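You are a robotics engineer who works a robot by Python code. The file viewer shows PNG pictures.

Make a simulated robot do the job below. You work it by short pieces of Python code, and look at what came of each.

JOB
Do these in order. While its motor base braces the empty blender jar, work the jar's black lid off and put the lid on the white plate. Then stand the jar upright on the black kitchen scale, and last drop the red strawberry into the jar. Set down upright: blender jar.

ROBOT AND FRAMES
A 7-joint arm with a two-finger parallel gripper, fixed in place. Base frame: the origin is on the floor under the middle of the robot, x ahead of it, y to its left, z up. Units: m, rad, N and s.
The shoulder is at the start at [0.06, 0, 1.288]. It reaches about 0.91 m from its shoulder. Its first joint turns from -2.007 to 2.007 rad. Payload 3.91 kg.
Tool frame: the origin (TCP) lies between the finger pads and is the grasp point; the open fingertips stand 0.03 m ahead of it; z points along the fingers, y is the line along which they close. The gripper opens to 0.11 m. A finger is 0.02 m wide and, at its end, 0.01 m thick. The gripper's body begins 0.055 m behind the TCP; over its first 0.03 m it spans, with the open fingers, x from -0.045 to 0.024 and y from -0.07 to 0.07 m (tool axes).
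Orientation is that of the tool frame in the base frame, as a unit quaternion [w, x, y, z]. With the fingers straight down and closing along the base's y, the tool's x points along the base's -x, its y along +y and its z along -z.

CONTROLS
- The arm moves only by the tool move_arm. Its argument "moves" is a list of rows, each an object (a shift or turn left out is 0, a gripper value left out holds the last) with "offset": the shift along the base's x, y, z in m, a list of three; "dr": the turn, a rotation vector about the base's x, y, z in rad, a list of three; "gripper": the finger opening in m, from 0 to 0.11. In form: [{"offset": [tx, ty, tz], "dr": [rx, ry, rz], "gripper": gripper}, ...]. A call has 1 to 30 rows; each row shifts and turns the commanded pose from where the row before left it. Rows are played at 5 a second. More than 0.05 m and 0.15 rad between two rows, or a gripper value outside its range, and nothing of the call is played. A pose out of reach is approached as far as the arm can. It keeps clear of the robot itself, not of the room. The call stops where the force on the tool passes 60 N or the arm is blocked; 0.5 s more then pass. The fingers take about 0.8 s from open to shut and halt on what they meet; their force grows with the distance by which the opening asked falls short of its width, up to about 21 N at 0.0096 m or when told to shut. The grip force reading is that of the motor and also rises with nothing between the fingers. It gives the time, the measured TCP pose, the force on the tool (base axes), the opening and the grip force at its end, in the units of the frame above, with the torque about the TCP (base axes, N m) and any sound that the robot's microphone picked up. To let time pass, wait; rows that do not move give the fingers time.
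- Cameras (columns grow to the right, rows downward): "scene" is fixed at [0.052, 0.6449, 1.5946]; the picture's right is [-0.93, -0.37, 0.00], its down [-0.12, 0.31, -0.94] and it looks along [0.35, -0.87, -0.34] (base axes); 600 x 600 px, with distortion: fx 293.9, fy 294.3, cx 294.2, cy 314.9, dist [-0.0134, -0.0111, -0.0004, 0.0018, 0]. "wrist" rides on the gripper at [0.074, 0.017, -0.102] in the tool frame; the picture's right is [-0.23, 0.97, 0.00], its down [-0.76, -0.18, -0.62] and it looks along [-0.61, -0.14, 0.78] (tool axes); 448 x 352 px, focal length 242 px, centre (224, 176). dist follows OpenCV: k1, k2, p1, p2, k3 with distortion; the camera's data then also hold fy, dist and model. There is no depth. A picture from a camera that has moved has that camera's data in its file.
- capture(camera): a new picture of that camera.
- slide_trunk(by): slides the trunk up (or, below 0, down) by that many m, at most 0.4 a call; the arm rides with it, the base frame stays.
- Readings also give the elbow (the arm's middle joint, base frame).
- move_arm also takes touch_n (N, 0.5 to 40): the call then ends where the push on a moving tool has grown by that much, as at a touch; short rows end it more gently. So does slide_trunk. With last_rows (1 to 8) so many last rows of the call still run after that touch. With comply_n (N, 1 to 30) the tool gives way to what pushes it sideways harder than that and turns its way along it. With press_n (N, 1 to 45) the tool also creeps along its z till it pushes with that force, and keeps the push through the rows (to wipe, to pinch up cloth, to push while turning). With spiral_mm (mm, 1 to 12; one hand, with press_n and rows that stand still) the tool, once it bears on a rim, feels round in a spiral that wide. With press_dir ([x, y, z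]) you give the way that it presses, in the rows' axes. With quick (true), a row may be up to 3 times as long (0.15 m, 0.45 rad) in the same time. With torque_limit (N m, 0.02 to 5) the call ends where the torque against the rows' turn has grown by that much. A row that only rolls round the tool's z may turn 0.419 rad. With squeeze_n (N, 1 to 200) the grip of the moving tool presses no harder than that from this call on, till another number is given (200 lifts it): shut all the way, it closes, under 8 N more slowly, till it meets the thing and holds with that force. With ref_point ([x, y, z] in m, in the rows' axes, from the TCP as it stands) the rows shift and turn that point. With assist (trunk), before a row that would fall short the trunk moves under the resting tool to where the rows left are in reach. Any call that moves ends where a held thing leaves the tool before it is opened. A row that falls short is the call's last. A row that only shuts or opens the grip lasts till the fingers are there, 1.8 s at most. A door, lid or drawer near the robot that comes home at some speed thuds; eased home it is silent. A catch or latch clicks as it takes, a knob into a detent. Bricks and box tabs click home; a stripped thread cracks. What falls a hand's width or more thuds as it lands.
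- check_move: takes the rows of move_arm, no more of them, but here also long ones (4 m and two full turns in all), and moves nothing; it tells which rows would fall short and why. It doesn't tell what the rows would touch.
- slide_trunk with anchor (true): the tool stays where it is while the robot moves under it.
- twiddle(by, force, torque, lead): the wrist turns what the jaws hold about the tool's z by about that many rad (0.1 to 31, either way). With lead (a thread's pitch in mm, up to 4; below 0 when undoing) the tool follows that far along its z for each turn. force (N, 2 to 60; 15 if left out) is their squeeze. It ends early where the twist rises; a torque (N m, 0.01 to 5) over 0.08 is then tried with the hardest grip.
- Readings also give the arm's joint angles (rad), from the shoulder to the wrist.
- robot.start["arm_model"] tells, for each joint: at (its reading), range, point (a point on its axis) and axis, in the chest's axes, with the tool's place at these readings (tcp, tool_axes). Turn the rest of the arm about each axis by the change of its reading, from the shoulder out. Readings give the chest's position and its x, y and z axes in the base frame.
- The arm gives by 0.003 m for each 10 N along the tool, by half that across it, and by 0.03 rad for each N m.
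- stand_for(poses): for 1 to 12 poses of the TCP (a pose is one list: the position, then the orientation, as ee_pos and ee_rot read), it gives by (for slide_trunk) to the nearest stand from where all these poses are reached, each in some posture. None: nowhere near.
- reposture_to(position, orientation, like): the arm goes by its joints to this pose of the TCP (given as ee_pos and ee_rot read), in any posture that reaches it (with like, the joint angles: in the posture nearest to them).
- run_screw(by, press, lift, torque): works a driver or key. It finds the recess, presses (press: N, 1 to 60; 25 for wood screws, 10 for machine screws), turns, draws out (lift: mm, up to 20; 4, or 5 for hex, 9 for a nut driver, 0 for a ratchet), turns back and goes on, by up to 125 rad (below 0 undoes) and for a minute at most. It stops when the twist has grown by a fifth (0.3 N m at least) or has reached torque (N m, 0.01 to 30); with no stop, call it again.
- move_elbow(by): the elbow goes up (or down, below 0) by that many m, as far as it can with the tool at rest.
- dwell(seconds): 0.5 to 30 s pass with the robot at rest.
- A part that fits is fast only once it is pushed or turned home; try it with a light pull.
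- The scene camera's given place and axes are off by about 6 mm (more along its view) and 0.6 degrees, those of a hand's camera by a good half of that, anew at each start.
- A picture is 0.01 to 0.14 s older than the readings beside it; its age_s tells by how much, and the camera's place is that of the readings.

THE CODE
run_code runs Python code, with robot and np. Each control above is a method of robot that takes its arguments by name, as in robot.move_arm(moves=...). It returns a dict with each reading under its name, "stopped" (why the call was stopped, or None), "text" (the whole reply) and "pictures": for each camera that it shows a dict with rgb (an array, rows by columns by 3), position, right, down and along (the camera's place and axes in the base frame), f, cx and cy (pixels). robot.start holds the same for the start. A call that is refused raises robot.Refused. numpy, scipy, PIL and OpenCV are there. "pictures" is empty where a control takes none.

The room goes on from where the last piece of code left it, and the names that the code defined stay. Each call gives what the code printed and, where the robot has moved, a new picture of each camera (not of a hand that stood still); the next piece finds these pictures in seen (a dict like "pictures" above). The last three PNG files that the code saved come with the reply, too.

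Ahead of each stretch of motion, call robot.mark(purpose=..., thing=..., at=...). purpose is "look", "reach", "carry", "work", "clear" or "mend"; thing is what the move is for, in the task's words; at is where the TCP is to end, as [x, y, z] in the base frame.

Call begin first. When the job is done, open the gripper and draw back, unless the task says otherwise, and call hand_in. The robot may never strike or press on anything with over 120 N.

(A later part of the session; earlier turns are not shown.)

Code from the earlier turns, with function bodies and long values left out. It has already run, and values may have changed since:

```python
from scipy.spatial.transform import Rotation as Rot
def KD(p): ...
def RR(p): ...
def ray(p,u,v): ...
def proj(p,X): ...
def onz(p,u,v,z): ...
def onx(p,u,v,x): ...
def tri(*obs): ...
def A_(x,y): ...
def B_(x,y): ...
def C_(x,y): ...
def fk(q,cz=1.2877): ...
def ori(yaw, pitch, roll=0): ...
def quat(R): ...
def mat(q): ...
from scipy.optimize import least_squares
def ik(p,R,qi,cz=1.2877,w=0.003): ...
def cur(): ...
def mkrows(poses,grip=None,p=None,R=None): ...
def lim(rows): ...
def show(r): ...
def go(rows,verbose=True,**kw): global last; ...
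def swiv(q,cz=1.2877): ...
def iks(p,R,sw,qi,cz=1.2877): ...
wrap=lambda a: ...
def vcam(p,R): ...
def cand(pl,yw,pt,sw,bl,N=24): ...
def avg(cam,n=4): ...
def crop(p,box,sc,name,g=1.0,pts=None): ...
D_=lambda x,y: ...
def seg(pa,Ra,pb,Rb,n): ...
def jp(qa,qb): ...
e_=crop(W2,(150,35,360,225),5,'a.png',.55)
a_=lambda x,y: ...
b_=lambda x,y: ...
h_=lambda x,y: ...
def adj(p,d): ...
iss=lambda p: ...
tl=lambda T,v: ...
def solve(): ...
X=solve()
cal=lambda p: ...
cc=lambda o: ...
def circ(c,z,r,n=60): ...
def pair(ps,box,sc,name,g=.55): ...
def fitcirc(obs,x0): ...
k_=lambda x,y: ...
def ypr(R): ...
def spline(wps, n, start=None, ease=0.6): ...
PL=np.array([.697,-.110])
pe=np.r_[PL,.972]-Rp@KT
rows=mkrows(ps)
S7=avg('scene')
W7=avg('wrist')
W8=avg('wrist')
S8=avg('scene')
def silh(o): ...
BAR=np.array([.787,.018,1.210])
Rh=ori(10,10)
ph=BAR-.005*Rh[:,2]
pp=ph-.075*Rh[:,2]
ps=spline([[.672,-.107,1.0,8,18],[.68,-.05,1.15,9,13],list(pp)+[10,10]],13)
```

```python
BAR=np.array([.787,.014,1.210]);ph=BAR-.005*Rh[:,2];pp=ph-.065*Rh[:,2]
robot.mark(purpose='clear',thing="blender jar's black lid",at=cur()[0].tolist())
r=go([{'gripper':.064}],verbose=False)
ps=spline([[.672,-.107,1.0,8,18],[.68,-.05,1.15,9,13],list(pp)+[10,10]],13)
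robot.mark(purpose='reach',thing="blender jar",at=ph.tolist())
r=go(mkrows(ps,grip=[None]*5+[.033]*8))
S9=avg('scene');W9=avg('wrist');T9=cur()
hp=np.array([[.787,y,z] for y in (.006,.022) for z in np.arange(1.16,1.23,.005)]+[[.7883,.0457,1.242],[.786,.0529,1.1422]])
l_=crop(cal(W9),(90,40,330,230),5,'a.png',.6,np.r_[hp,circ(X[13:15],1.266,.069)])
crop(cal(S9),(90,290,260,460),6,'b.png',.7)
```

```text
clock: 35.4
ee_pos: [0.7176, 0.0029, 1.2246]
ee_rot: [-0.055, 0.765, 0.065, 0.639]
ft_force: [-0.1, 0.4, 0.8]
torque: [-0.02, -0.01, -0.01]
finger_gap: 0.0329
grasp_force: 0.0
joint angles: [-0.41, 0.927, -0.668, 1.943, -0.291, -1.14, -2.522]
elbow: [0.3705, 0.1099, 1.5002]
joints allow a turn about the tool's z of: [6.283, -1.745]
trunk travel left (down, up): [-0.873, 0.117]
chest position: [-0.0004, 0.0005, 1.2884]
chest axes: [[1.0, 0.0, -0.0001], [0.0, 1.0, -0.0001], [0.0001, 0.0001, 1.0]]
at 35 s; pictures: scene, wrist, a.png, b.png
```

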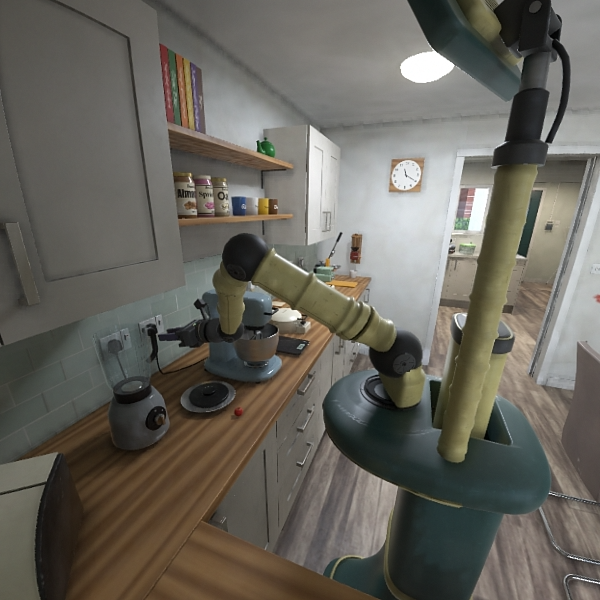

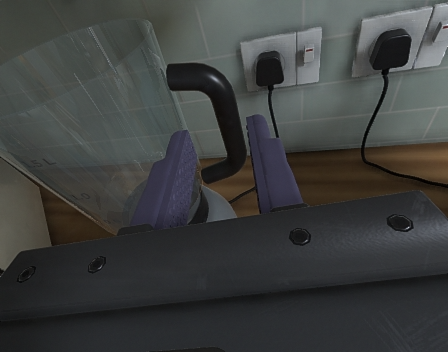

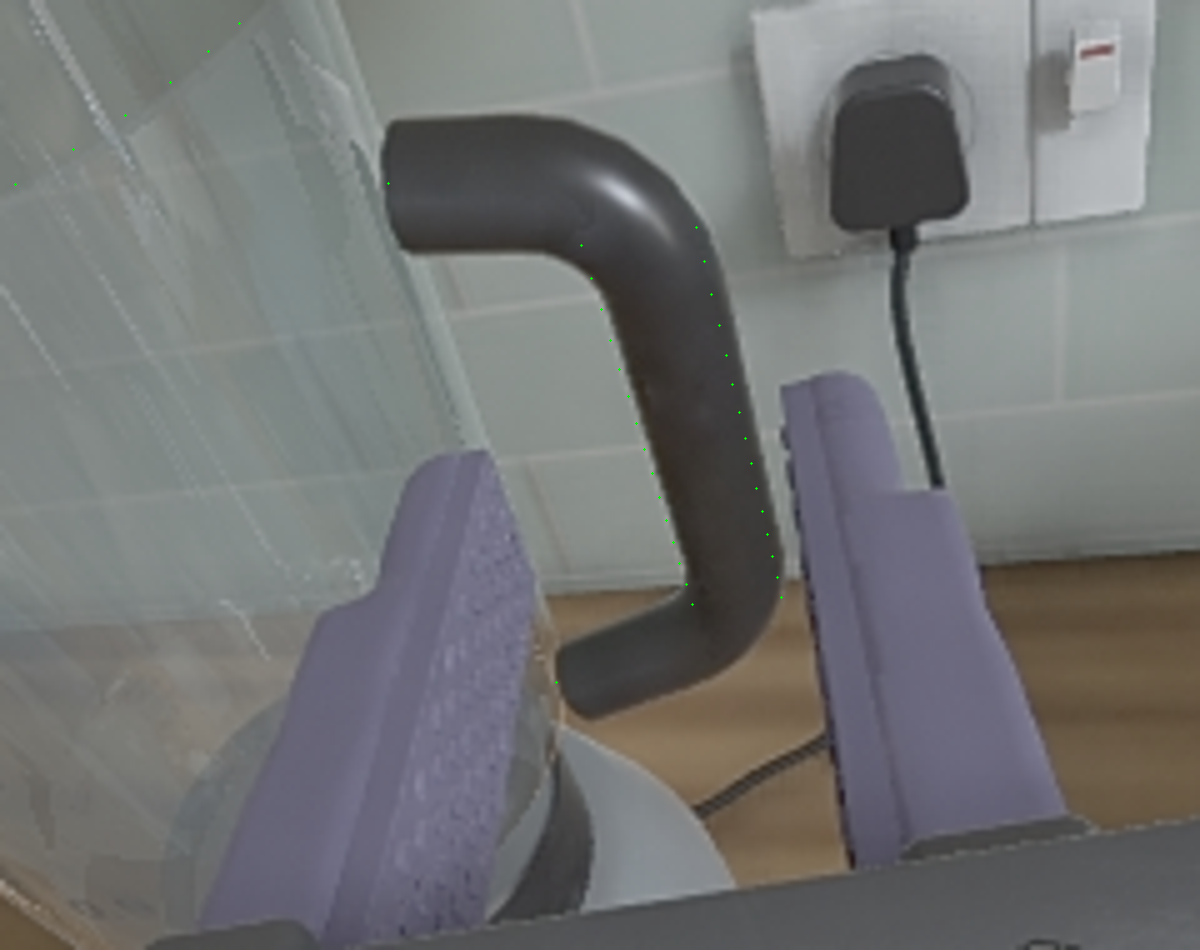

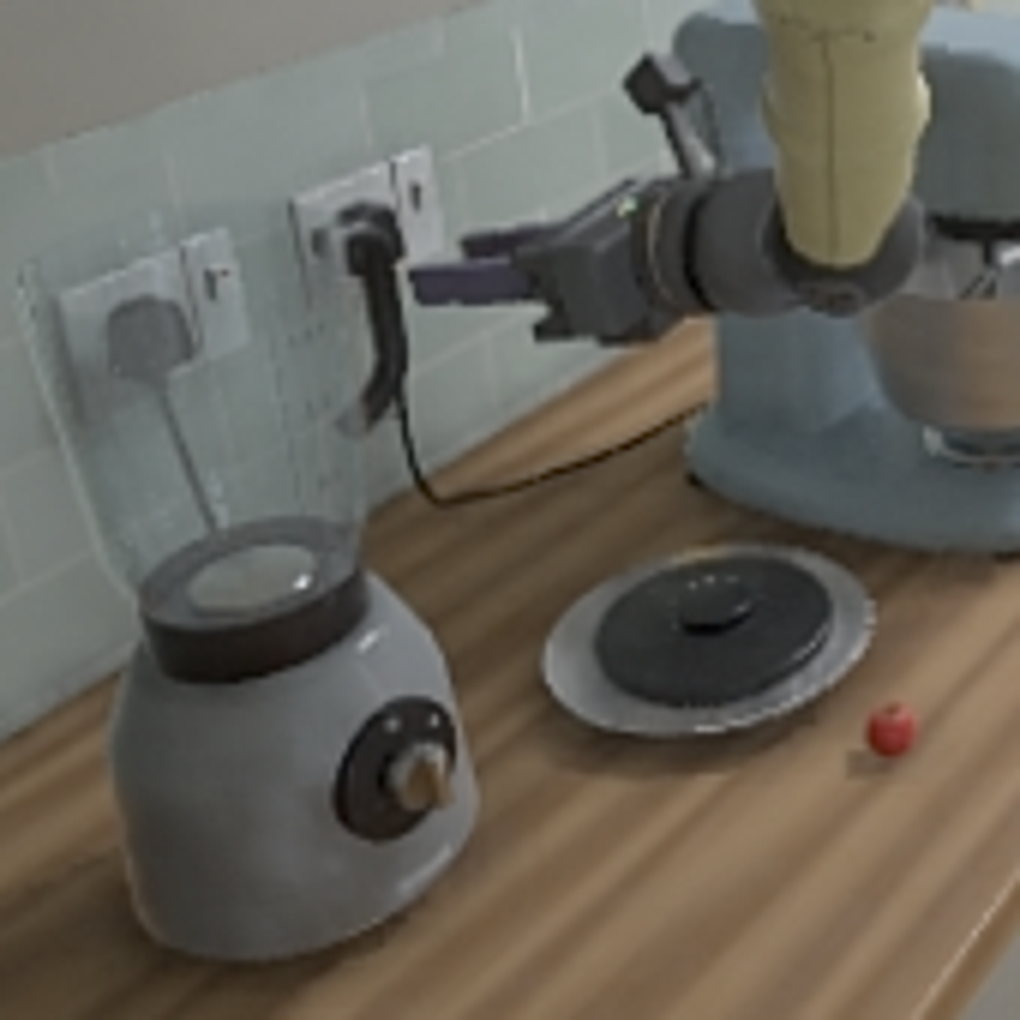

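```python
BAR=np.array([.787,.0122,1.210]);ph=BAR-.004*Rh[:,2]
p,R=cur()
r=go(mkrows(seg(p,R,ph,Rh,5)),touch_n=5)
if r['stopped'] is None:
    r=go([{'gripper':0.0},{},{}])
S10=avg('scene');W10=avg('wrist');T10=cur()
```

```text
clock: 38.6
ee_pos: [0.7847, 0.0111, 1.2111]
ee_rot: [-0.057, 0.762, 0.067, 0.642]
ft_force: [0.4, 0.4, 0.4]
torque: [0.01, 0.01, -0.02]
finger_gap: 0.0329
grasp_force: 0.0
joint angles: [-0.368, 1.04, -0.646, 1.677, -0.281, -1.004, -2.461]
elbow: [0.3956, 0.1042, 1.4584]
joints allow a turn about the tool's z of: [6.283, -1.745]
trunk travel left (down, up): [-0.873, 0.117]
chest position: [-0.0003, 0.0005, 1.2884]
chest axes: [[1.0, 0.0, -0.0001], [0.0, 1.0, -0.0001], [0.0001, 0.0001, 1.0]]
clock: 39.6
ee_pos: [0.7833, 0.0103, 1.2098]
ee_rot: [-0.057, 0.762, 0.068, 0.642]
ft_force: [-0.4, -0.6, 1.2]
mean force: [-0.38, -0.11, 0.5]
torque: [-0.08, -0.03, 0.03]
finger_gap: 0.0183
grasp_force: 20.9
joint angles: [-0.368, 1.04, -0.648, 1.674, -0.281, -1.0, -2.463]
elbow: [0.3956, 0.1042, 1.4584]
joints allow a turn about the tool's z of: [6.283, -1.745]
trunk travel left (down, up): [-0.873, 0.117]
chest position: [-0.0004, 0.0004, 1.2884]
chest axes: [[1.0, 0.0, 0.0], [0.0, 1.0, 0.0], [0.0, 0.0, 1.0]]
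at 40 s; pictures: scene, wrist
```

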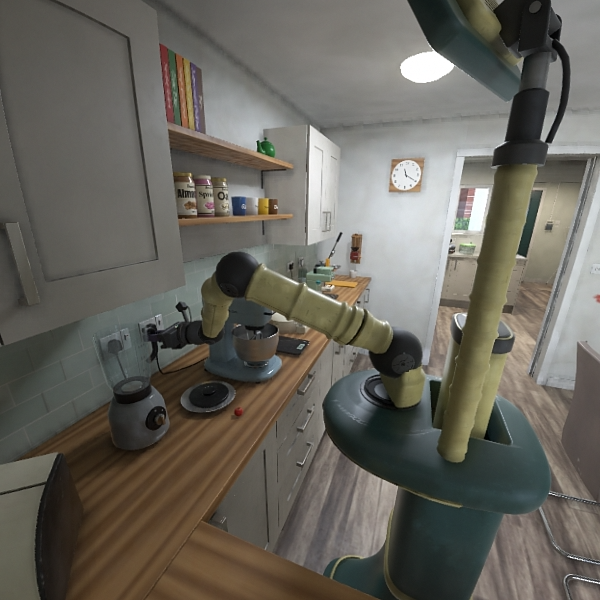

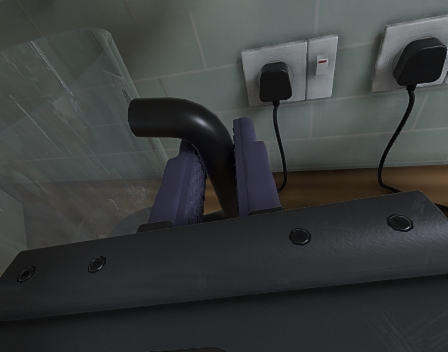

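```python
robot.mark(purpose='carry',thing="blender jar",at=[.515,-.67,1.09])
r=go([{'offset':[0,0,.003]}]*4+[{},{},{}],touch_n=16)
S11=avg('scene');W11=avg('wrist');T11=cur()
pair([S10,S11],(80,300,180,460),6,'a.png');pair([W10,W11],(0,10,300,240),2.6,'b.png',.6)
```

```text
clock: 41.2
ee_pos: [0.785, 0.0102, 1.2193]
ee_rot: [-0.05, 0.763, 0.073, 0.64]
ft_force: [0.1, -0.3, -6.9]
mean force: [-0.05, 0.15, -7.0]
torque: [-0.61, -0.03, 0.01]
finger_gap: 0.0185
grasp_force: 20.8
joint angles: [-0.377, 1.023, -0.66, 1.676, -0.295, -0.983, -2.464]
elbow: [0.3909, 0.1075, 1.4663]
joints allow a turn about the tool's z of: [6.283, -1.92]
trunk travel left (down, up): [-0.873, 0.117]
chest position: [0.0008, 0.0004, 1.288]
chest axes: [[1.0, 0.0, -0.0009], [0.0, 1.0, -0.0001], [0.0009, 0.0001, 1.0]]
at 41 s; pictures: scene, wrist, a.png, b.png
```

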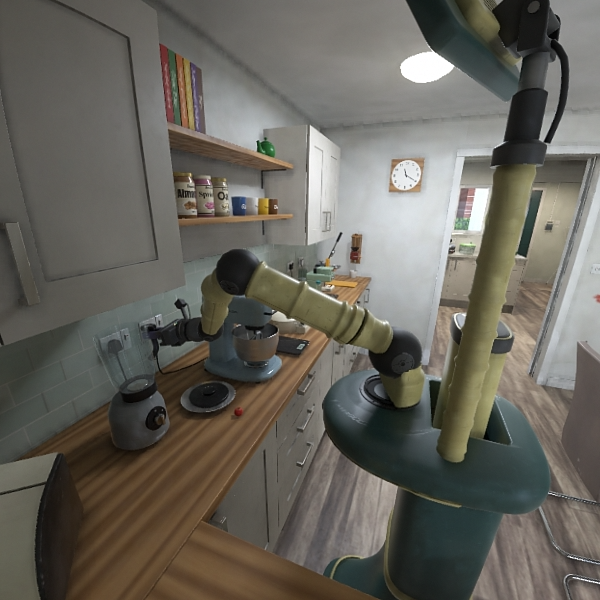

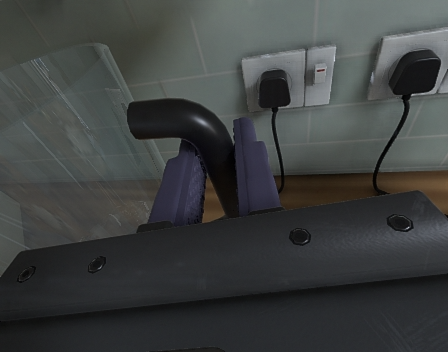

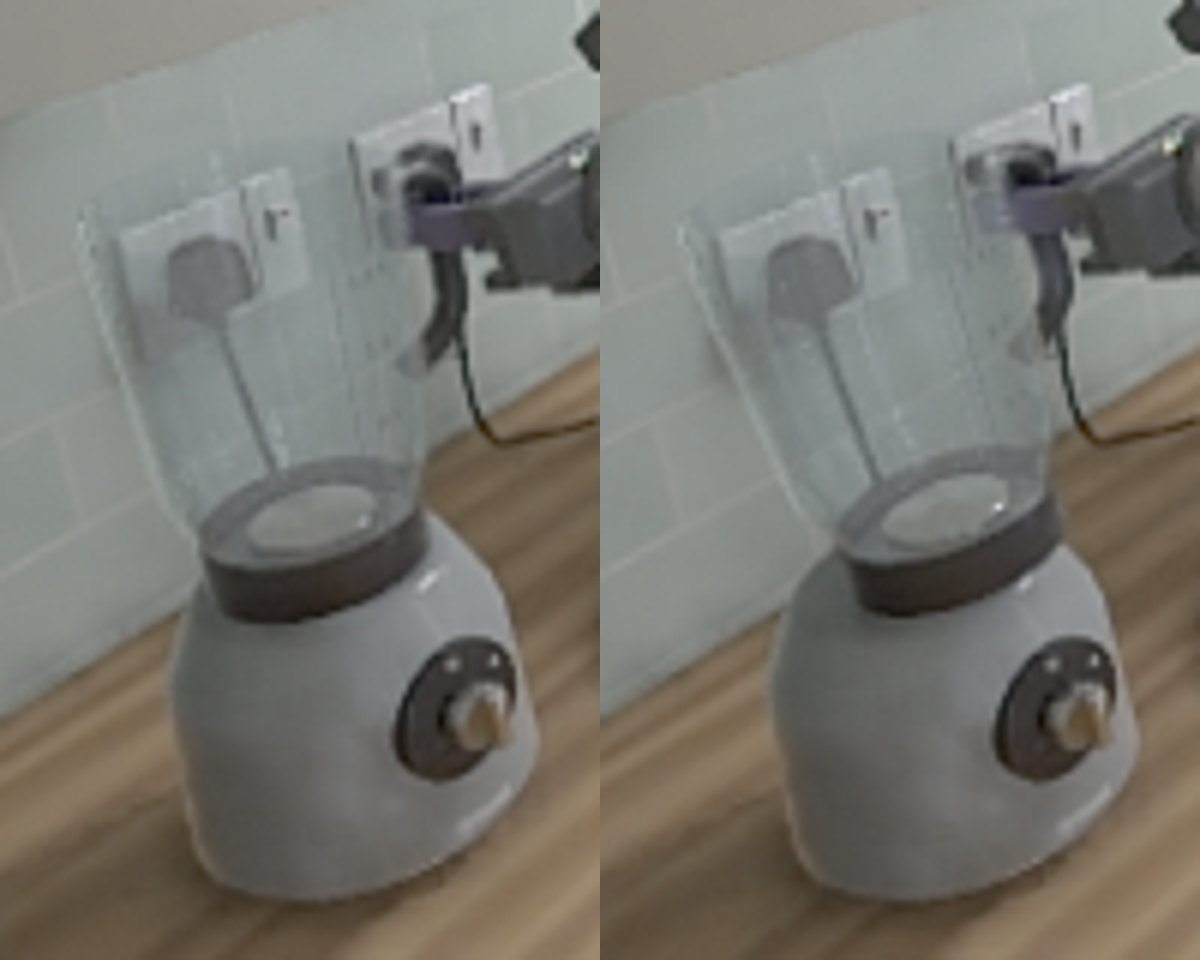

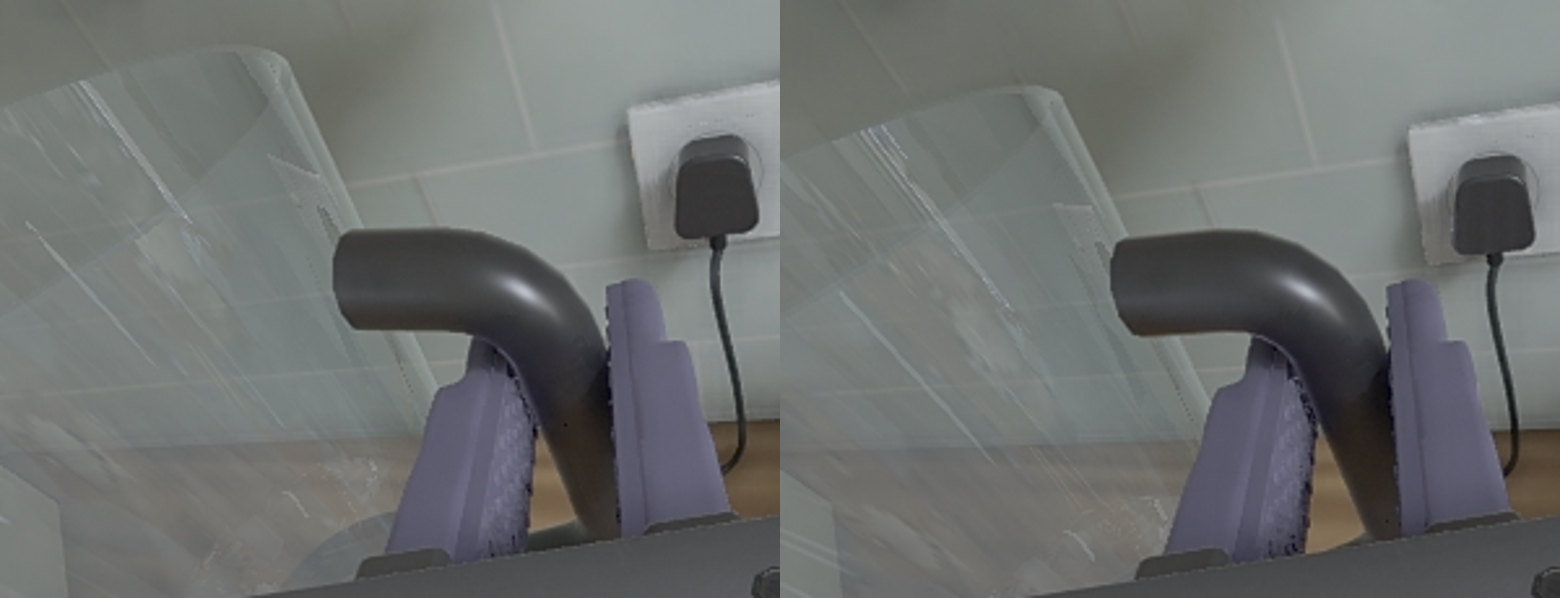

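```python
AXJ=np.array([X[13],X[14]]);G0=np.array([.787,.0122,1.210])
def jpt(P,x): return (np.atleast_2d(P)-G0)@Rot.from_rotvec(x[3:]).as_matrix().T+G0+x[:3]
m_=lambda p,x,y:(cal(p),80+x/6-.5,300+y/6-.5)
n_=lambda p,x,y:(cal(p),x/2.6-.5,10+y/2.6-.5)
def cd(o,C):
    uv=proj(o[0],C);return np.min(np.linalg.norm(uv-np.array(o[1:]),axis=1))
RIM=circ(AXJ,1.2662,.069,2000)
print([round(cd(n_(W10,*v),RIM),1) for v in [(0,107),(120,67),(220,44),(285,60),(250,125),(130,220),(0,303)]])
feats=[(np.array([.7905,.1212,1.089]),m_(S10,312,517),m_(S11,345,508)),(np.array([.7883,.0457,1.242]),n_(W10,343,280),n_(W11,341,288)),(np.array([.786,.053,1.142]),m_(S10,412,362),m_(S11,424,346)),
 (np.array([.787,.0122,1.21]),n_(W10,568,380),n_(W11,569,380)),(np.array([.787,.0122,1.17]),n_(W10,612,530),n_(W11,622,530))]
def f(x):
    r=[(proj(b[0],jpt(P,x))[0]-proj(a[0],P)[0])-(np.array(b[1:])-np.array(a[1:])) for P,a,b in feats]
    r.append([.5*cd(n_(W11,*v),jpt(RIM,x)) for v in [(0,160),(120,116),(240,85),(280,100),(230,155),(120,230),(0,300)]])
    r.append((x[:3]-(T11[0]-T10[0]))/.002)
    return np.concatenate(r)
s_=least_squares(f,np.array([0,0,.01,-.05,.05,0]),diff_step=None,x_scale=.01);print(s_.x,np.degrees(s_.x[3:]),np.round(s_.fun,1))
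B=jpt(circ(AXJ,1.06,.05),s_.x);print(B[:,2].min(),B.mean(0))
for z in (1.05,1.055,1.06,1.065):print(z,[np.linalg.norm(onz(*m_(S10,*v),z)[:2]-AXJ).round(4) for v in [(220,612),(270,623),(340,611),(400,579),(428,548)]])
```

```text
[np.float64(5.2), np.float64(4.9), np.float64(2.9), np.float64(5.5), np.float64(5.4), np.float64(4.0), np.float64(3.8)]
[ 0.0019  0.0004  0.0095 -0.0826  0.0587  0.0326] [-4.7336  3.3621  1.866 ] [-0.7  0.1  1.3  0.2 -0.2  0.3 -0.3 -1.1 -0.2  1.6  0.8  0.1  0.5  1.3
  0.9  0.2  0.5  0.1  0.2 -0. ]
1.0561445401099516 [0.7794 0.1088 1.0612]
1.05 [np.float64(0.0479), np.float64(0.0377), np.float64(0.034), np.float64(0.0391), np.float64(0.0499)]
1.055 [np.float64(0.0487), np.float64(0.0436), np.float64(0.042), np.float64(0.0437), np.float64(0.05)]
1.06 [np.float64(0.0509), np.float64(0.05), np.float64(0.05), np.float64(0.0493), np.float64(0.0513)]
1.065 [np.float64(0.0542), np.float64(0.0569), np.float64(0.058), np.float64(0.0554), np.float64(0.054)]
at 41 s; pictures: none, as the robot has not moved
```

```python
r=go([{'offset':[-.0005,0,.002],'dr':[.021,-.014,0]}]*4+[{},{},{}])
S12=avg('scene');W12=avg('wrist');T12=cur()
pair([S11,S12],(80,300,180,460),6,'a.png');pair([W11,W12],(0,10,300,240),2.6,'b.png',.6)
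```

```text
clock: 43.7
ee_pos: [0.7833, 0.011, 1.2304]
ee_rot: [-0.086, 0.742, 0.041, 0.664]
ft_force: [0.8, 0.4, -7.4]
mean force: [-0.02, 0.05, -7.64]
torque: [-0.75, -0.02, -0.01]
finger_gap: 0.0189
grasp_force: 20.2
joint angles: [-0.356, 1.012, -0.628, 1.693, -0.257, -1.059, -2.426]
elbow: [0.3899, 0.0995, 1.4664]
joints allow a turn about the tool's z of: [6.283, -1.92]
trunk travel left (down, up): [-0.873, 0.117]
chest position: [0.0009, 0.0003, 1.288]
chest axes: [[1.0, 0.0, -0.0009], [0.0, 1.0, -0.0001], [0.0009, 0.0001, 1.0]]
at 44 s; pictures: scene, wrist, a.png, b.png
```

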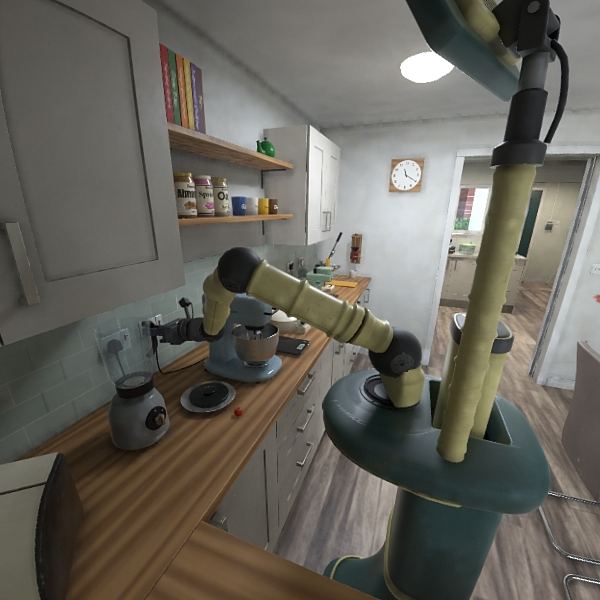

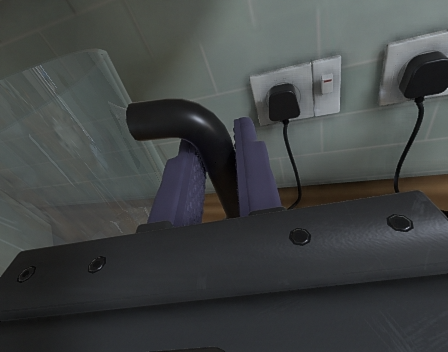

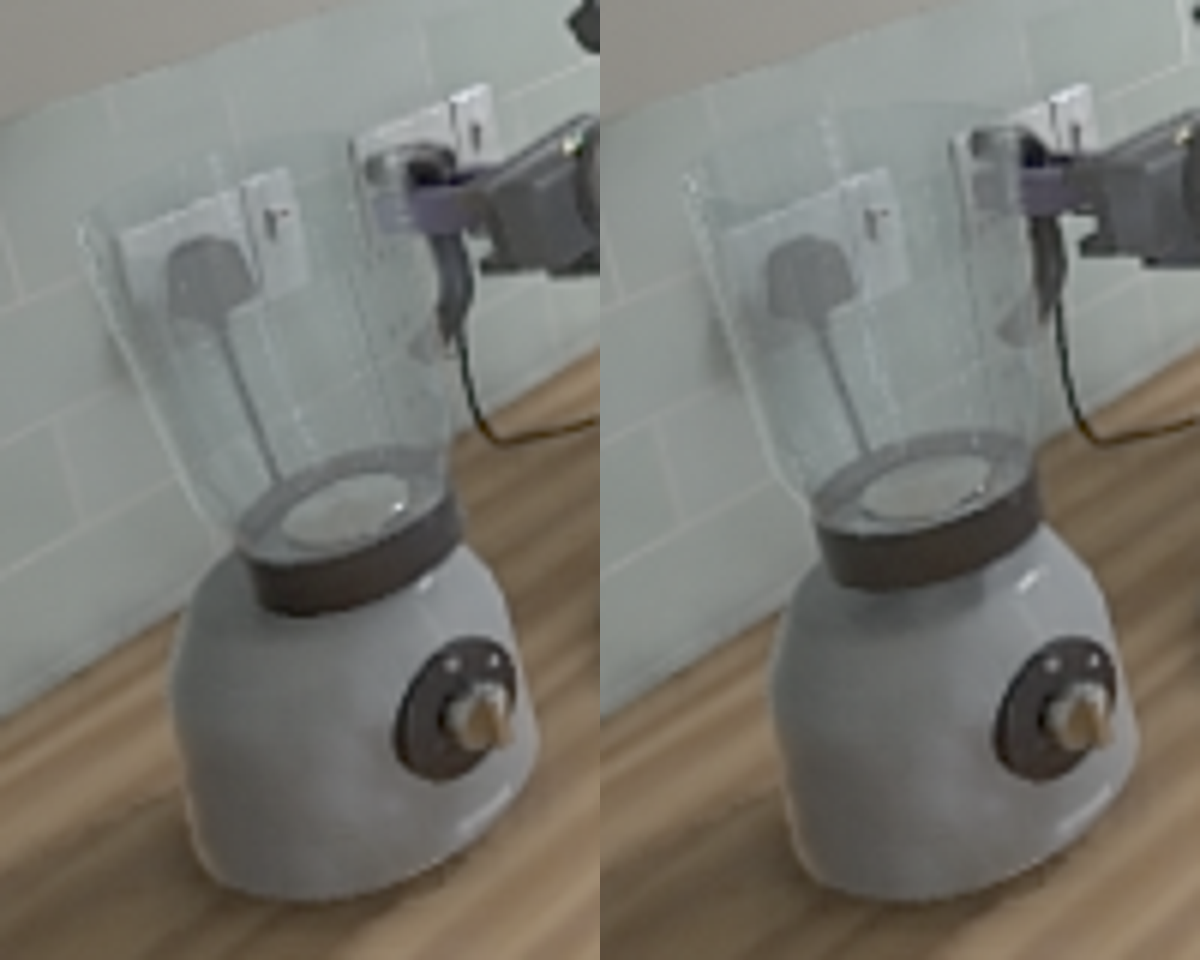

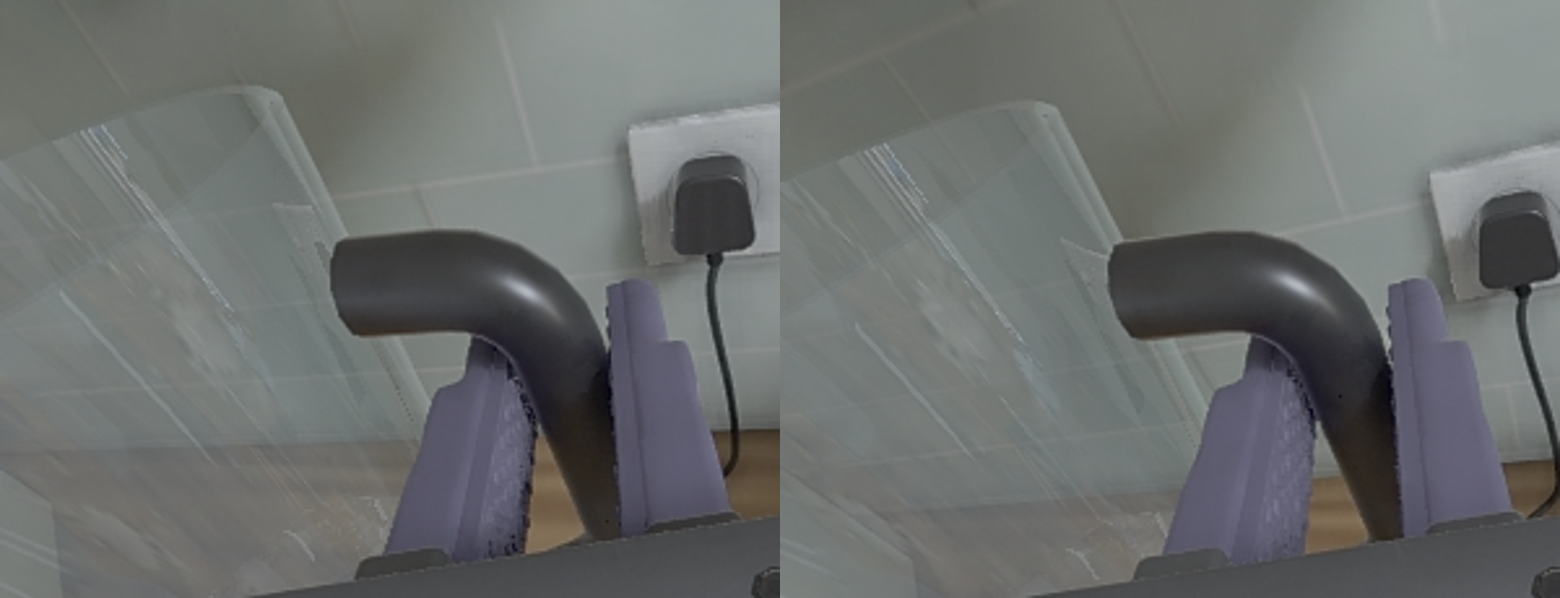

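```python
r=robot.dwell(seconds=1.5);last=r;print(r['mean force'] if 'mean force' in r else r['ft_force'],r['torque'],r['finger_gap'])
W13=avg('wrist')
pair([W12,W13],(0,10,300,240),2.6,'b.png',.6)
def ony(p,u,v,y):
    o,d=ray(p,u,v); return o+d*(y-o[1])/d[1]
for v in [(130,192),(370,212),(410,260),(440,300),(445,400),(460,575)]: print(v,ony(*cc(B_(*v)),-.34),ony(*cc(B_(*v)),-.38))
print([onz(*cc(C_(*v)),1.22) for v in [(490,450),(605,440),(535,395),(518,550),(620,535)]], onz(*cc(C_(453,410)),1.06))
print(ypr(cur()[1]))
```

```text
[-0.06, 0.14, -7.37] [-0.73, -0.05, 0.05] 0.0189
(130, 192) [ 0.7923 -0.34    1.281 ] [ 0.8223 -0.38    1.2683]
(370, 212) [ 0.5676 -0.34    1.2874] [ 0.5885 -0.38    1.275 ]
(410, 260) [ 0.5339 -0.34    1.2523] [ 0.5534 -0.38    1.2384]
(440, 300) [ 0.5086 -0.34    1.2226] [ 0.5271 -0.38    1.2076]
(445, 400) [ 0.5055 -0.34    1.1386] [ 0.5239 -0.38    1.1201]
(460, 575) [ 0.4941 -0.34    0.9824] [ 0.512  -0.38    0.9577]
[array([ 0.5846, -0.4319,  1.22  ]), array([ 0.599 , -0.3115,  1.22  ]), array([ 0.528 , -0.3682,  1.22  ]), array([ 0.7422, -0.4453,  1.22  ]), array([ 0.7445, -0.3204,  1.22  ])] [ 0.6297 -0.5118  1.06  ]
(np.float64(10.70866883495492), np.float64(5.880309722214138), np.float64(4.22054277569784))
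at 45 s; pictures: scene, wrist, b.png
```

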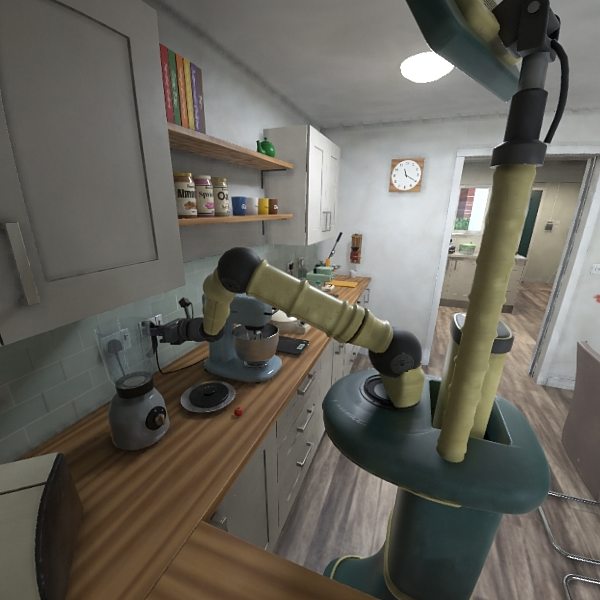

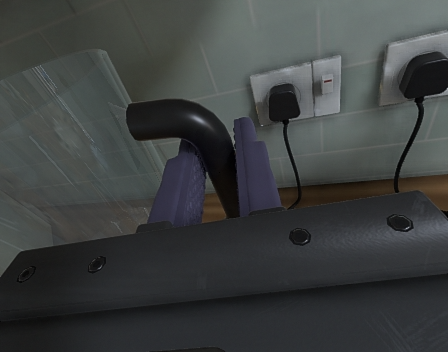

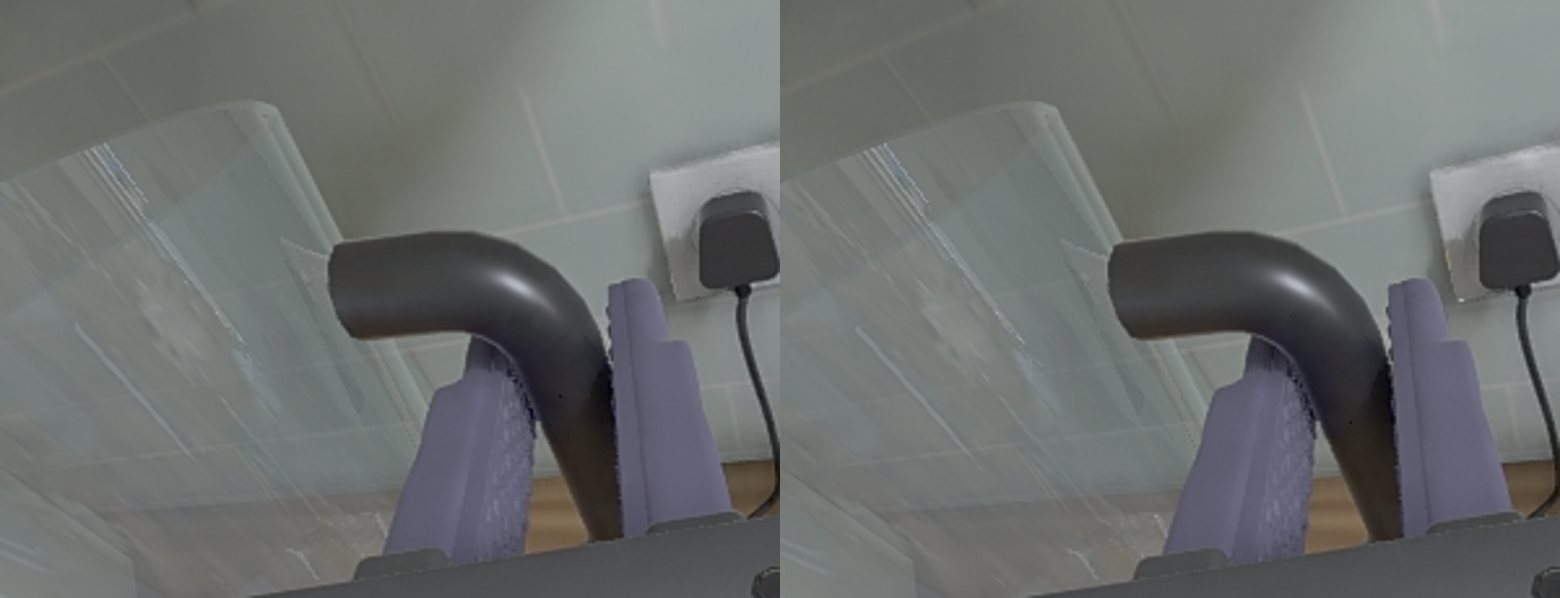

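```python
def J2T(x,y,z,yw,pt=6.3,ro=4.5):
    a=np.radians(yw+77.5);return [x-.109*np.cos(a),y-.109*np.sin(a),z,yw,pt,ro]
w1=[J2T(.68,.08,1.245,6),J2T(.615,-.02,1.32,-6),J2T(.595,-.18,1.46,-24),J2T(.595,-.36,1.48,-40)]
w2=[J2T(.603,-.56,1.465,-51),J2T(.612,-.635,1.34,-55),J2T(.614,-.635,1.125,-55)]
psA=spline(w1,24,ease=.8);psB=spline(w2,22,start=w1[-1],ease=.8)
print(lim(mkrows(psA)),lim(mkrows(psB,p=psA[-1][0],R=psA[-1][1])))
for p,R in psA+psB:
    a=np.radians(ypr(R)[0]+77.5);J=p+.109*np.array([np.cos(a),np.sin(a),0]);print(np.round(J,3),'rim',round(p[2]+.057,3),'xmax',round(J[0]+.07,3),'bot',round(p[2]-.155,3),'wr',np.round(p-.205*R[:,2],2))
print(robot.check_move(moves=mkrows((psA+psB)[1::2]+[(psB[-1][0]-[0,0,.045],psB[-1][1])]))['text'])
```

```text
(24, np.float64(0.04050308616980742), np.float64(0.0561246548300862)) (22, np.float64(0.04051221530378619), np.float64(0.028070571276008677))
[0.778 0.118 1.23 ] rim 1.287 xmax 0.848 bot 1.075 wr [ 0.57 -0.03  1.25]
[0.764 0.115 1.231] rim 1.288 xmax 0.834 bot 1.076 wr [ 0.56 -0.03  1.25]
[0.746 0.11  1.232] rim 1.289 xmax 0.816 bot 1.077 wr [ 0.54 -0.03  1.25]
[0.726 0.103 1.235] rim 1.292 xmax 0.796 bot 1.08 wr [ 0.52 -0.04  1.26]
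[0.704 0.094 1.239] rim 1.296 xmax 0.774 bot 1.084 wr [ 0.49 -0.04  1.26]
[0.684 0.082 1.244] rim 1.301 xmax 0.754 bot 1.089 wr [ 0.47 -0.05  1.27]
[0.665 0.067 1.252] rim 1.309 xmax 0.735 bot 1.097 wr [ 0.45 -0.06  1.27]
[0.647 0.046 1.267] rim 1.324 xmax 0.717 bot 1.112 wr [ 0.42 -0.07  1.29]
[0.632 0.022 1.286] rim 1.343 xmax 0.702 bot 1.131 wr [ 0.4  -0.08  1.31]
[ 0.62  -0.005  1.308] rim 1.365 xmax 0.69 bot 1.153 wr [ 0.39 -0.09  1.33]
[ 0.612 -0.032  1.33 ] rim 1.387 xmax 0.682 bot 1.175 wr [ 0.37 -0.11  1.35]
[ 0.606 -0.058  1.358] rim 1.415 xmax 0.676 bot 1.203 wr [ 0.36 -0.12  1.38]
[ 0.602 -0.085  1.389] rim 1.446 xmax 0.672 bot 1.234 wr [ 0.36 -0.13  1.41]
[ 0.599 -0.113  1.418] rim 1.475 xmax 0.669 bot 1.263 wr [ 0.35 -0.15  1.44]
[ 0.597 -0.141  1.442] rim 1.499 xmax 0.667 bot 1.287 wr [ 0.35 -0.16  1.46]
[ 0.595 -0.171  1.458] rim 1.515 xmax 0.665 bot 1.303 wr [ 0.34 -0.18  1.48]
[ 0.594 -0.201  1.464] rim 1.521 xmax 0.664 bot 1.309 wr [ 0.34 -0.2   1.49]
[ 0.594 -0.232  1.47 ] rim 1.527 xmax 0.664 bot 1.315 wr [ 0.34 -0.22  1.49]
[ 0.594 -0.262  1.474] rim 1.531 xmax 0.664 bot 1.319 wr [ 0.34 -0.23  1.5 ]
[ 0.594 -0.29   1.477] rim 1.534 xmax 0.664 bot 1.322 wr [ 0.35 -0.25  1.5 ]
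[ 0.594 -0.314  1.479] rim 1.536 xmax 0.664 bot 1.324 wr [ 0.35 -0.27  1.5 ]
[ 0.594 -0.335  1.48 ] rim 1.537 xmax 0.664 bot 1.325 wr [ 0.35 -0.28  1.5 ]
[ 0.595 -0.35   1.48 ] rim 1.537 xmax 0.665 bot 1.325 wr [ 0.35 -0.29  1.5 ]
[ 0.595 -0.36   1.48 ] rim 1.537 xmax 0.665 bot 1.325 wr [ 0.35 -0.3   1.5 ]
[ 0.595 -0.37   1.48 ] rim 1.537 xmax 0.665 bot 1.325 wr [ 0.35 -0.3   1.5 ]
[ 0.596 -0.387  1.48 ] rim 1.537 xmax 0.666 bot 1.325 wr [ 0.36 -0.32  1.5 ]
[ 0.597 -0.409  1.479] rim 1.536 xmax 0.667 bot 1.324 wr [ 0.36 -0.33  1.5 ]
[ 0.597 -0.434  1.478] rim 1.535 xmax 0.667 bot 1.323 wr [ 0.36 -0.35  1.5 ]
[ 0.599 -0.463  1.477] rim 1.534 xmax 0.669 bot 1.322 wr [ 0.36 -0.37  1.5 ]
[ 0.6   -0.492  1.475] rim 1.532 xmax 0.67 bot 1.32 wr [ 0.37 -0.4   1.5 ]
[ 0.601 -0.521  1.472] rim 1.529 xmax 0.671 bot 1.317 wr [ 0.37 -0.42  1.49]
[ 0.602 -0.547  1.468] rim 1.525 xmax 0.672 bot 1.313 wr [ 0.38 -0.44  1.49]
[ 0.604 -0.571  1.46 ] rim 1.517 xmax 0.674 bot 1.305 wr [ 0.38 -0.46  1.48]
[ 0.606 -0.596  1.437] rim 1.494 xmax 0.676 bot 1.282 wr [ 0.38 -0.48  1.46]
[ 0.609 -0.617  1.403] rim 1.46 xmax 0.679 bot 1.248 wr [ 0.39 -0.5   1.43]
[ 0.611 -0.632  1.364] rim 1.421 xmax 0.681 bot 1.209 wr [ 0.39 -0.51  1.39]
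[ 0.612 -0.635  1.33 ] rim 1.387 xmax 0.682 bot 1.175 wr [ 0.39 -0.51  1.35]
[ 0.613 -0.635  1.299] rim 1.356 xmax 0.683 bot 1.144 wr [ 0.4  -0.51  1.32]
[ 0.613 -0.635  1.268] rim 1.325 xmax 0.683 bot 1.113 wr [ 0.4  -0.51  1.29]
[ 0.613 -0.635  1.239] rim 1.296 xmax 0.683 bot 1.084 wr [ 0.4  -0.51  1.26]
[ 0.614 -0.635  1.211] rim 1.268 xmax 0.684 bot 1.056 wr [ 0.4  -0.51  1.23]
[ 0.614 -0.635  1.186] rim 1.243 xmax 0.684 bot 1.031 wr [ 0.4  -0.51  1.21]
[ 0.614 -0.635  1.165] rim 1.222 xmax 0.684 bot 1.01 wr [ 0.4  -0.51  1.19]
[ 0.614 -0.635  1.147] rim 1.204 xmax 0.684 bot 0.992 wr [ 0.4  -0.51  1.17]
[ 0.614 -0.635  1.133] rim 1.19 xmax 0.684 bot 0.978 wr [ 0.4  -0.51  1.16]
[ 0.614 -0.635  1.125] rim 1.182 xmax 0.684 bot 0.97 wr [ 0.4  -0.51  1.15]
every row is in reach
at 45 s; pictures: scene, wrist
```

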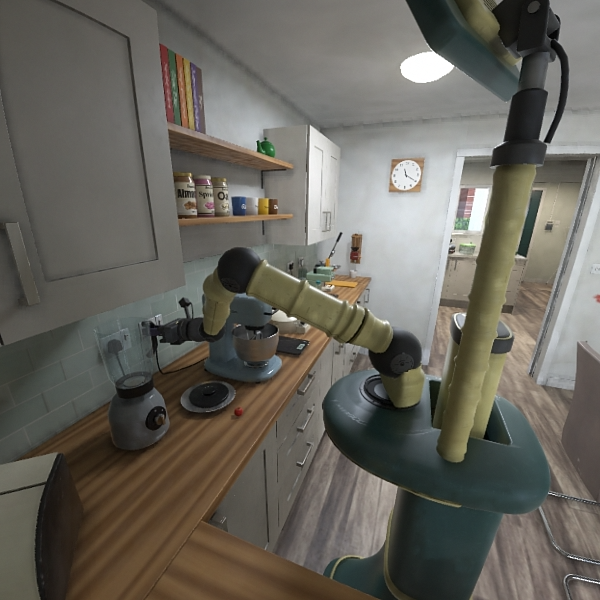

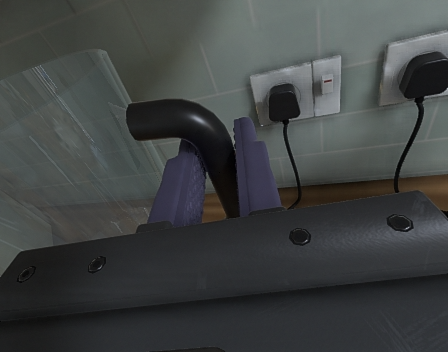

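```python
w1=[J2T(.68,.08,1.25,6),J2T(.612,-.02,1.32,-6),J2T(.595,-.19,1.47,-25)]
psA=spline(w1,21,ease=.85);print(lim(mkrows(psA)))
robot.mark(purpose='carry',thing="blender jar",at=[.513,-.677,1.085])
r=go(mkrows(psA))
S14=avg('scene');W14=avg('wrist');T14=cur()
pair([W12,W14],(0,10,300,240),2.6,'b.png',.6);crop(S14,(170,200,320,380),6,'a.png',.7)
```

```text
(21, np.float64(0.03476595827946316), np.float64(0.051321695154791826))
clock: 50.5
ee_pos: [0.5279, -0.2752, 1.4694]
ee_rot: [0.12, 0.722, -0.19, 0.654]
ft_force: [0.0, -0.1, -7.6]
torque: [-0.58, 0.35, -0.01]
finger_gap: 0.02
grasp_force: 21.4
joint angles: [-0.38, 0.216, -1.093, 2.175, -0.447, -0.691, -2.545]
elbow: [0.1663, 0.0069, 1.6659]
joints allow a turn about the tool's z of: [5.76, -2.443]
trunk travel left (down, up): [-0.873, 0.117]
chest position: [0.0006, 0.0001, 1.288]
chest axes: [[1.0, 0.0, -0.0007], [0.0, 1.0, 0.0001], [0.0007, -0.0001, 1.0]]
at 50 s; pictures: scene, wrist, b.png, a.png
```

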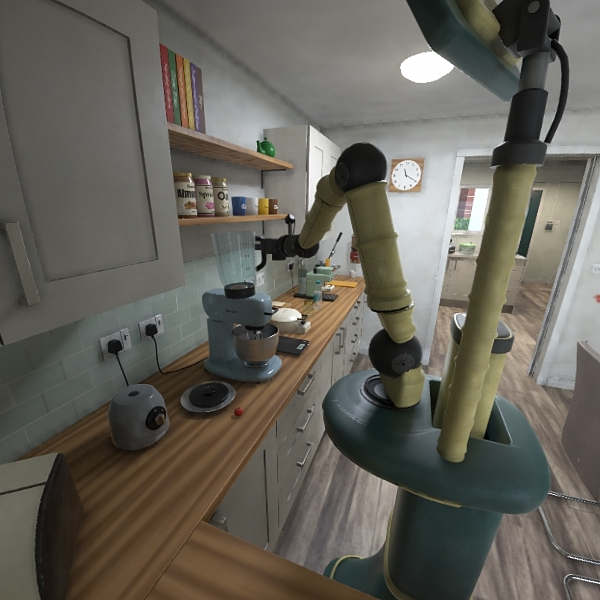

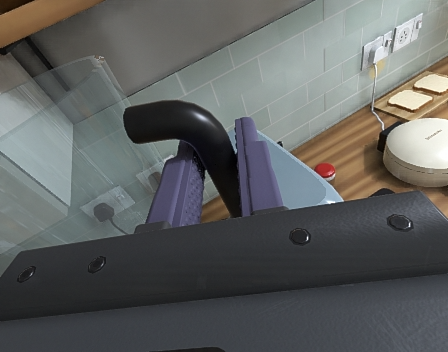

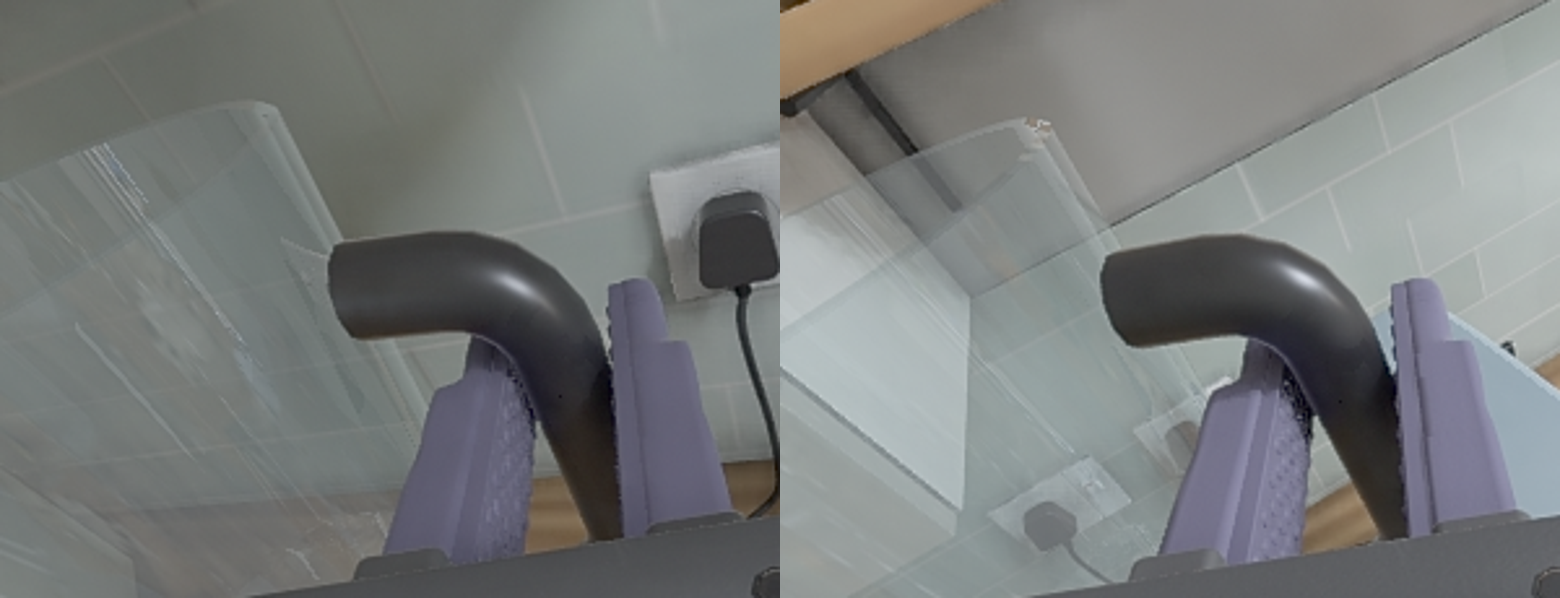

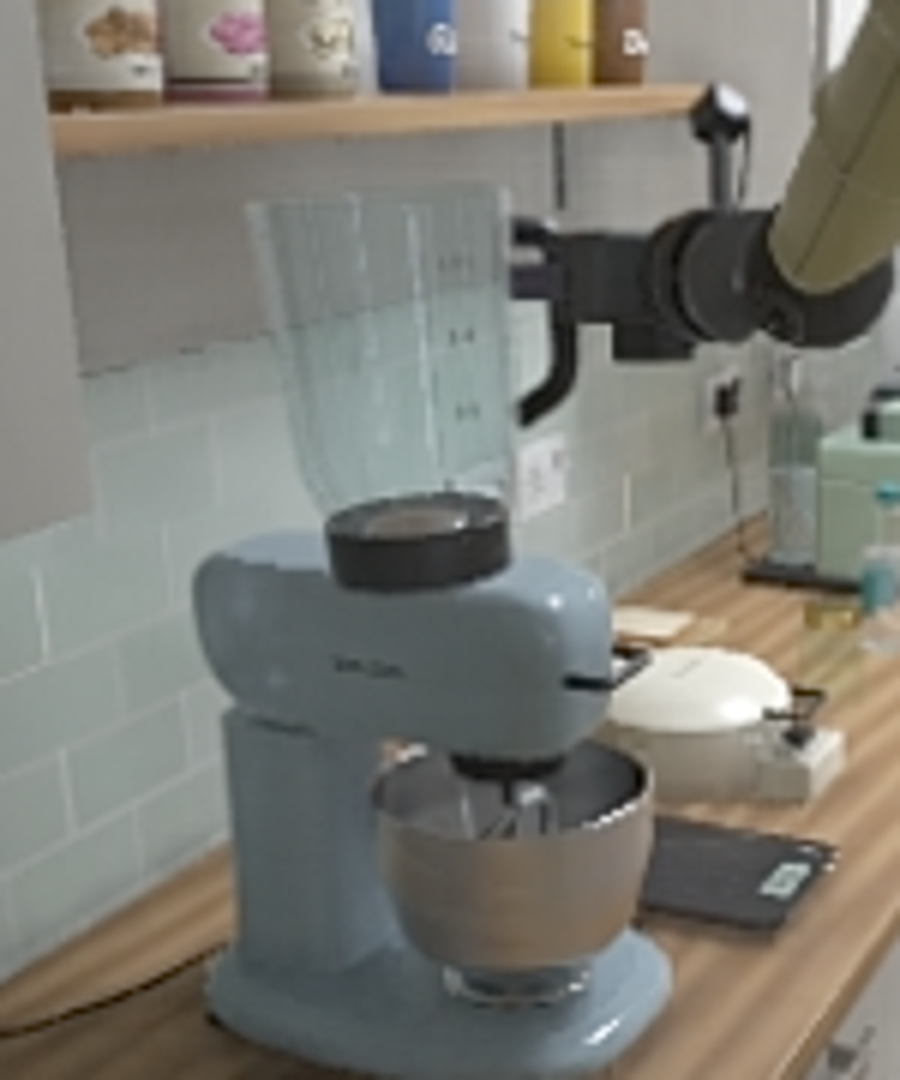

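```python
ob=[n_(W10,*v) for v in [(0,107),(120,67),(220,44),(285,60)]]+[(cal(W9),u,v) for u,v in [(0,66),(60,37),(120,19),(150,22)]]
ob2=[n_(W10,*v) for v in [(250,125),(130,220),(0,303)]]
r_=least_squares(lambda x:[cd(o,circ(AXJ,x[0],x[1],4000)) for o in ob+ob2],[1.264,.069],diff_step=[2e-4,3e-3],x_scale=.001);print(r_.x,np.round(r_.fun,1))
RIM=circ(AXJ,*r_.x,3000);CB=circ(AXJ,1.06,.05,1500);CT=circ(AXJ,1.087,.05,1500)
o_=lambda x,y:(cal(S14),170+x/6-.5,200+y/6-.5)
def jw(P,x,T):
    Q=jpt(P,x);return (Q-T10[0])@T10[1]@T[1].T+T[0]
def fitjar(T,W,wpts,rimpts,sc_pts,sc_circ):
    ref=[(np.array([.7883,.0457,1.242]),n_(W10,343,280)),(np.array([.787,.0122,1.21]),n_(W10,568,380)),(np.array([.787,.0122,1.17]),n_(W10,612,530))]
    def f(x):
        r=[(proj(cal(W),jw(P,x,T))[0]-proj(a[0],P)[0])-(np.array(n_(W,*b)[1:])-np.array(a[1:])) for (P,a),b in zip(ref,wpts)]
        r[1][1]*=.3;r[2][1]*=.3
        r.append([.5*cd(n_(W,*v),jw(RIM,x,T)) for v in rimpts])
        r+=[2*(proj(o[0],jw(P,x,T))[0]-np.array(o[1:])) for P,o in sc_pts]
        r.append([1.5*cd(o,jw(C,x,T)) for C,o in sc_circ])
        r.append(x[:3]/.003)
        return np.concatenate(r)
    s_=least_squares(f,np.array([0,0,0,-.1,.05,0]),x_scale=.01);x=s_.x
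    b,t=jw([np.r_[AXJ,1.06],np.r_[AXJ,1.26]],x,T);up=(t-b)/.2
    print(x[:3],np.degrees(x[3:]),np.round(s_.fun,1));print('bottom',b,'up',up,'tilt',np.degrees(np.arccos(up[2])),'low',jw(CB,x,T)[:,2].min());return x,b,up
xj,bj,uj=fitjar(T14,W14,[(334,301),(571,380),(634,530)],[(0,217),(120,161),(245,116),(270,128),(200,185),(100,260),(0,330)],[(np.array([.7905,.1212,1.089]),o_(416,519))],[(CB,o_(350,588)),(CB,o_(420,592)),(CB,o_(490,578)),(CT,o_(326,525)),(CT,o_(508,510)),(RIM,o_(246,205)),(RIM,o_(508,187))])
```

```text
[1.2648 0.0699] [2.6 2.4 0.8 2.5 1.4 1.  0.  1.5 0.4 1.9 2.6]
[-0.0004 -0.0024  0.003 ] [-7.1289  4.8322  5.4661] [ 0.5 -0.2 -0.3 -0.5  0.   0.9  0.5  0.2  0.3  1.2  0.9  0.5  0.3 -0.
 -1.   0.3  0.7  0.8  0.5  0.8  0.   0.1 -0.1 -0.8  1. ]
bottom [ 0.5791 -0.187   1.3185] up [0.0565 0.0134 0.9983] tilt 3.3291702582575384 low 1.3155758383333698
at 50 s; pictures: none, as the robot has not moved
```

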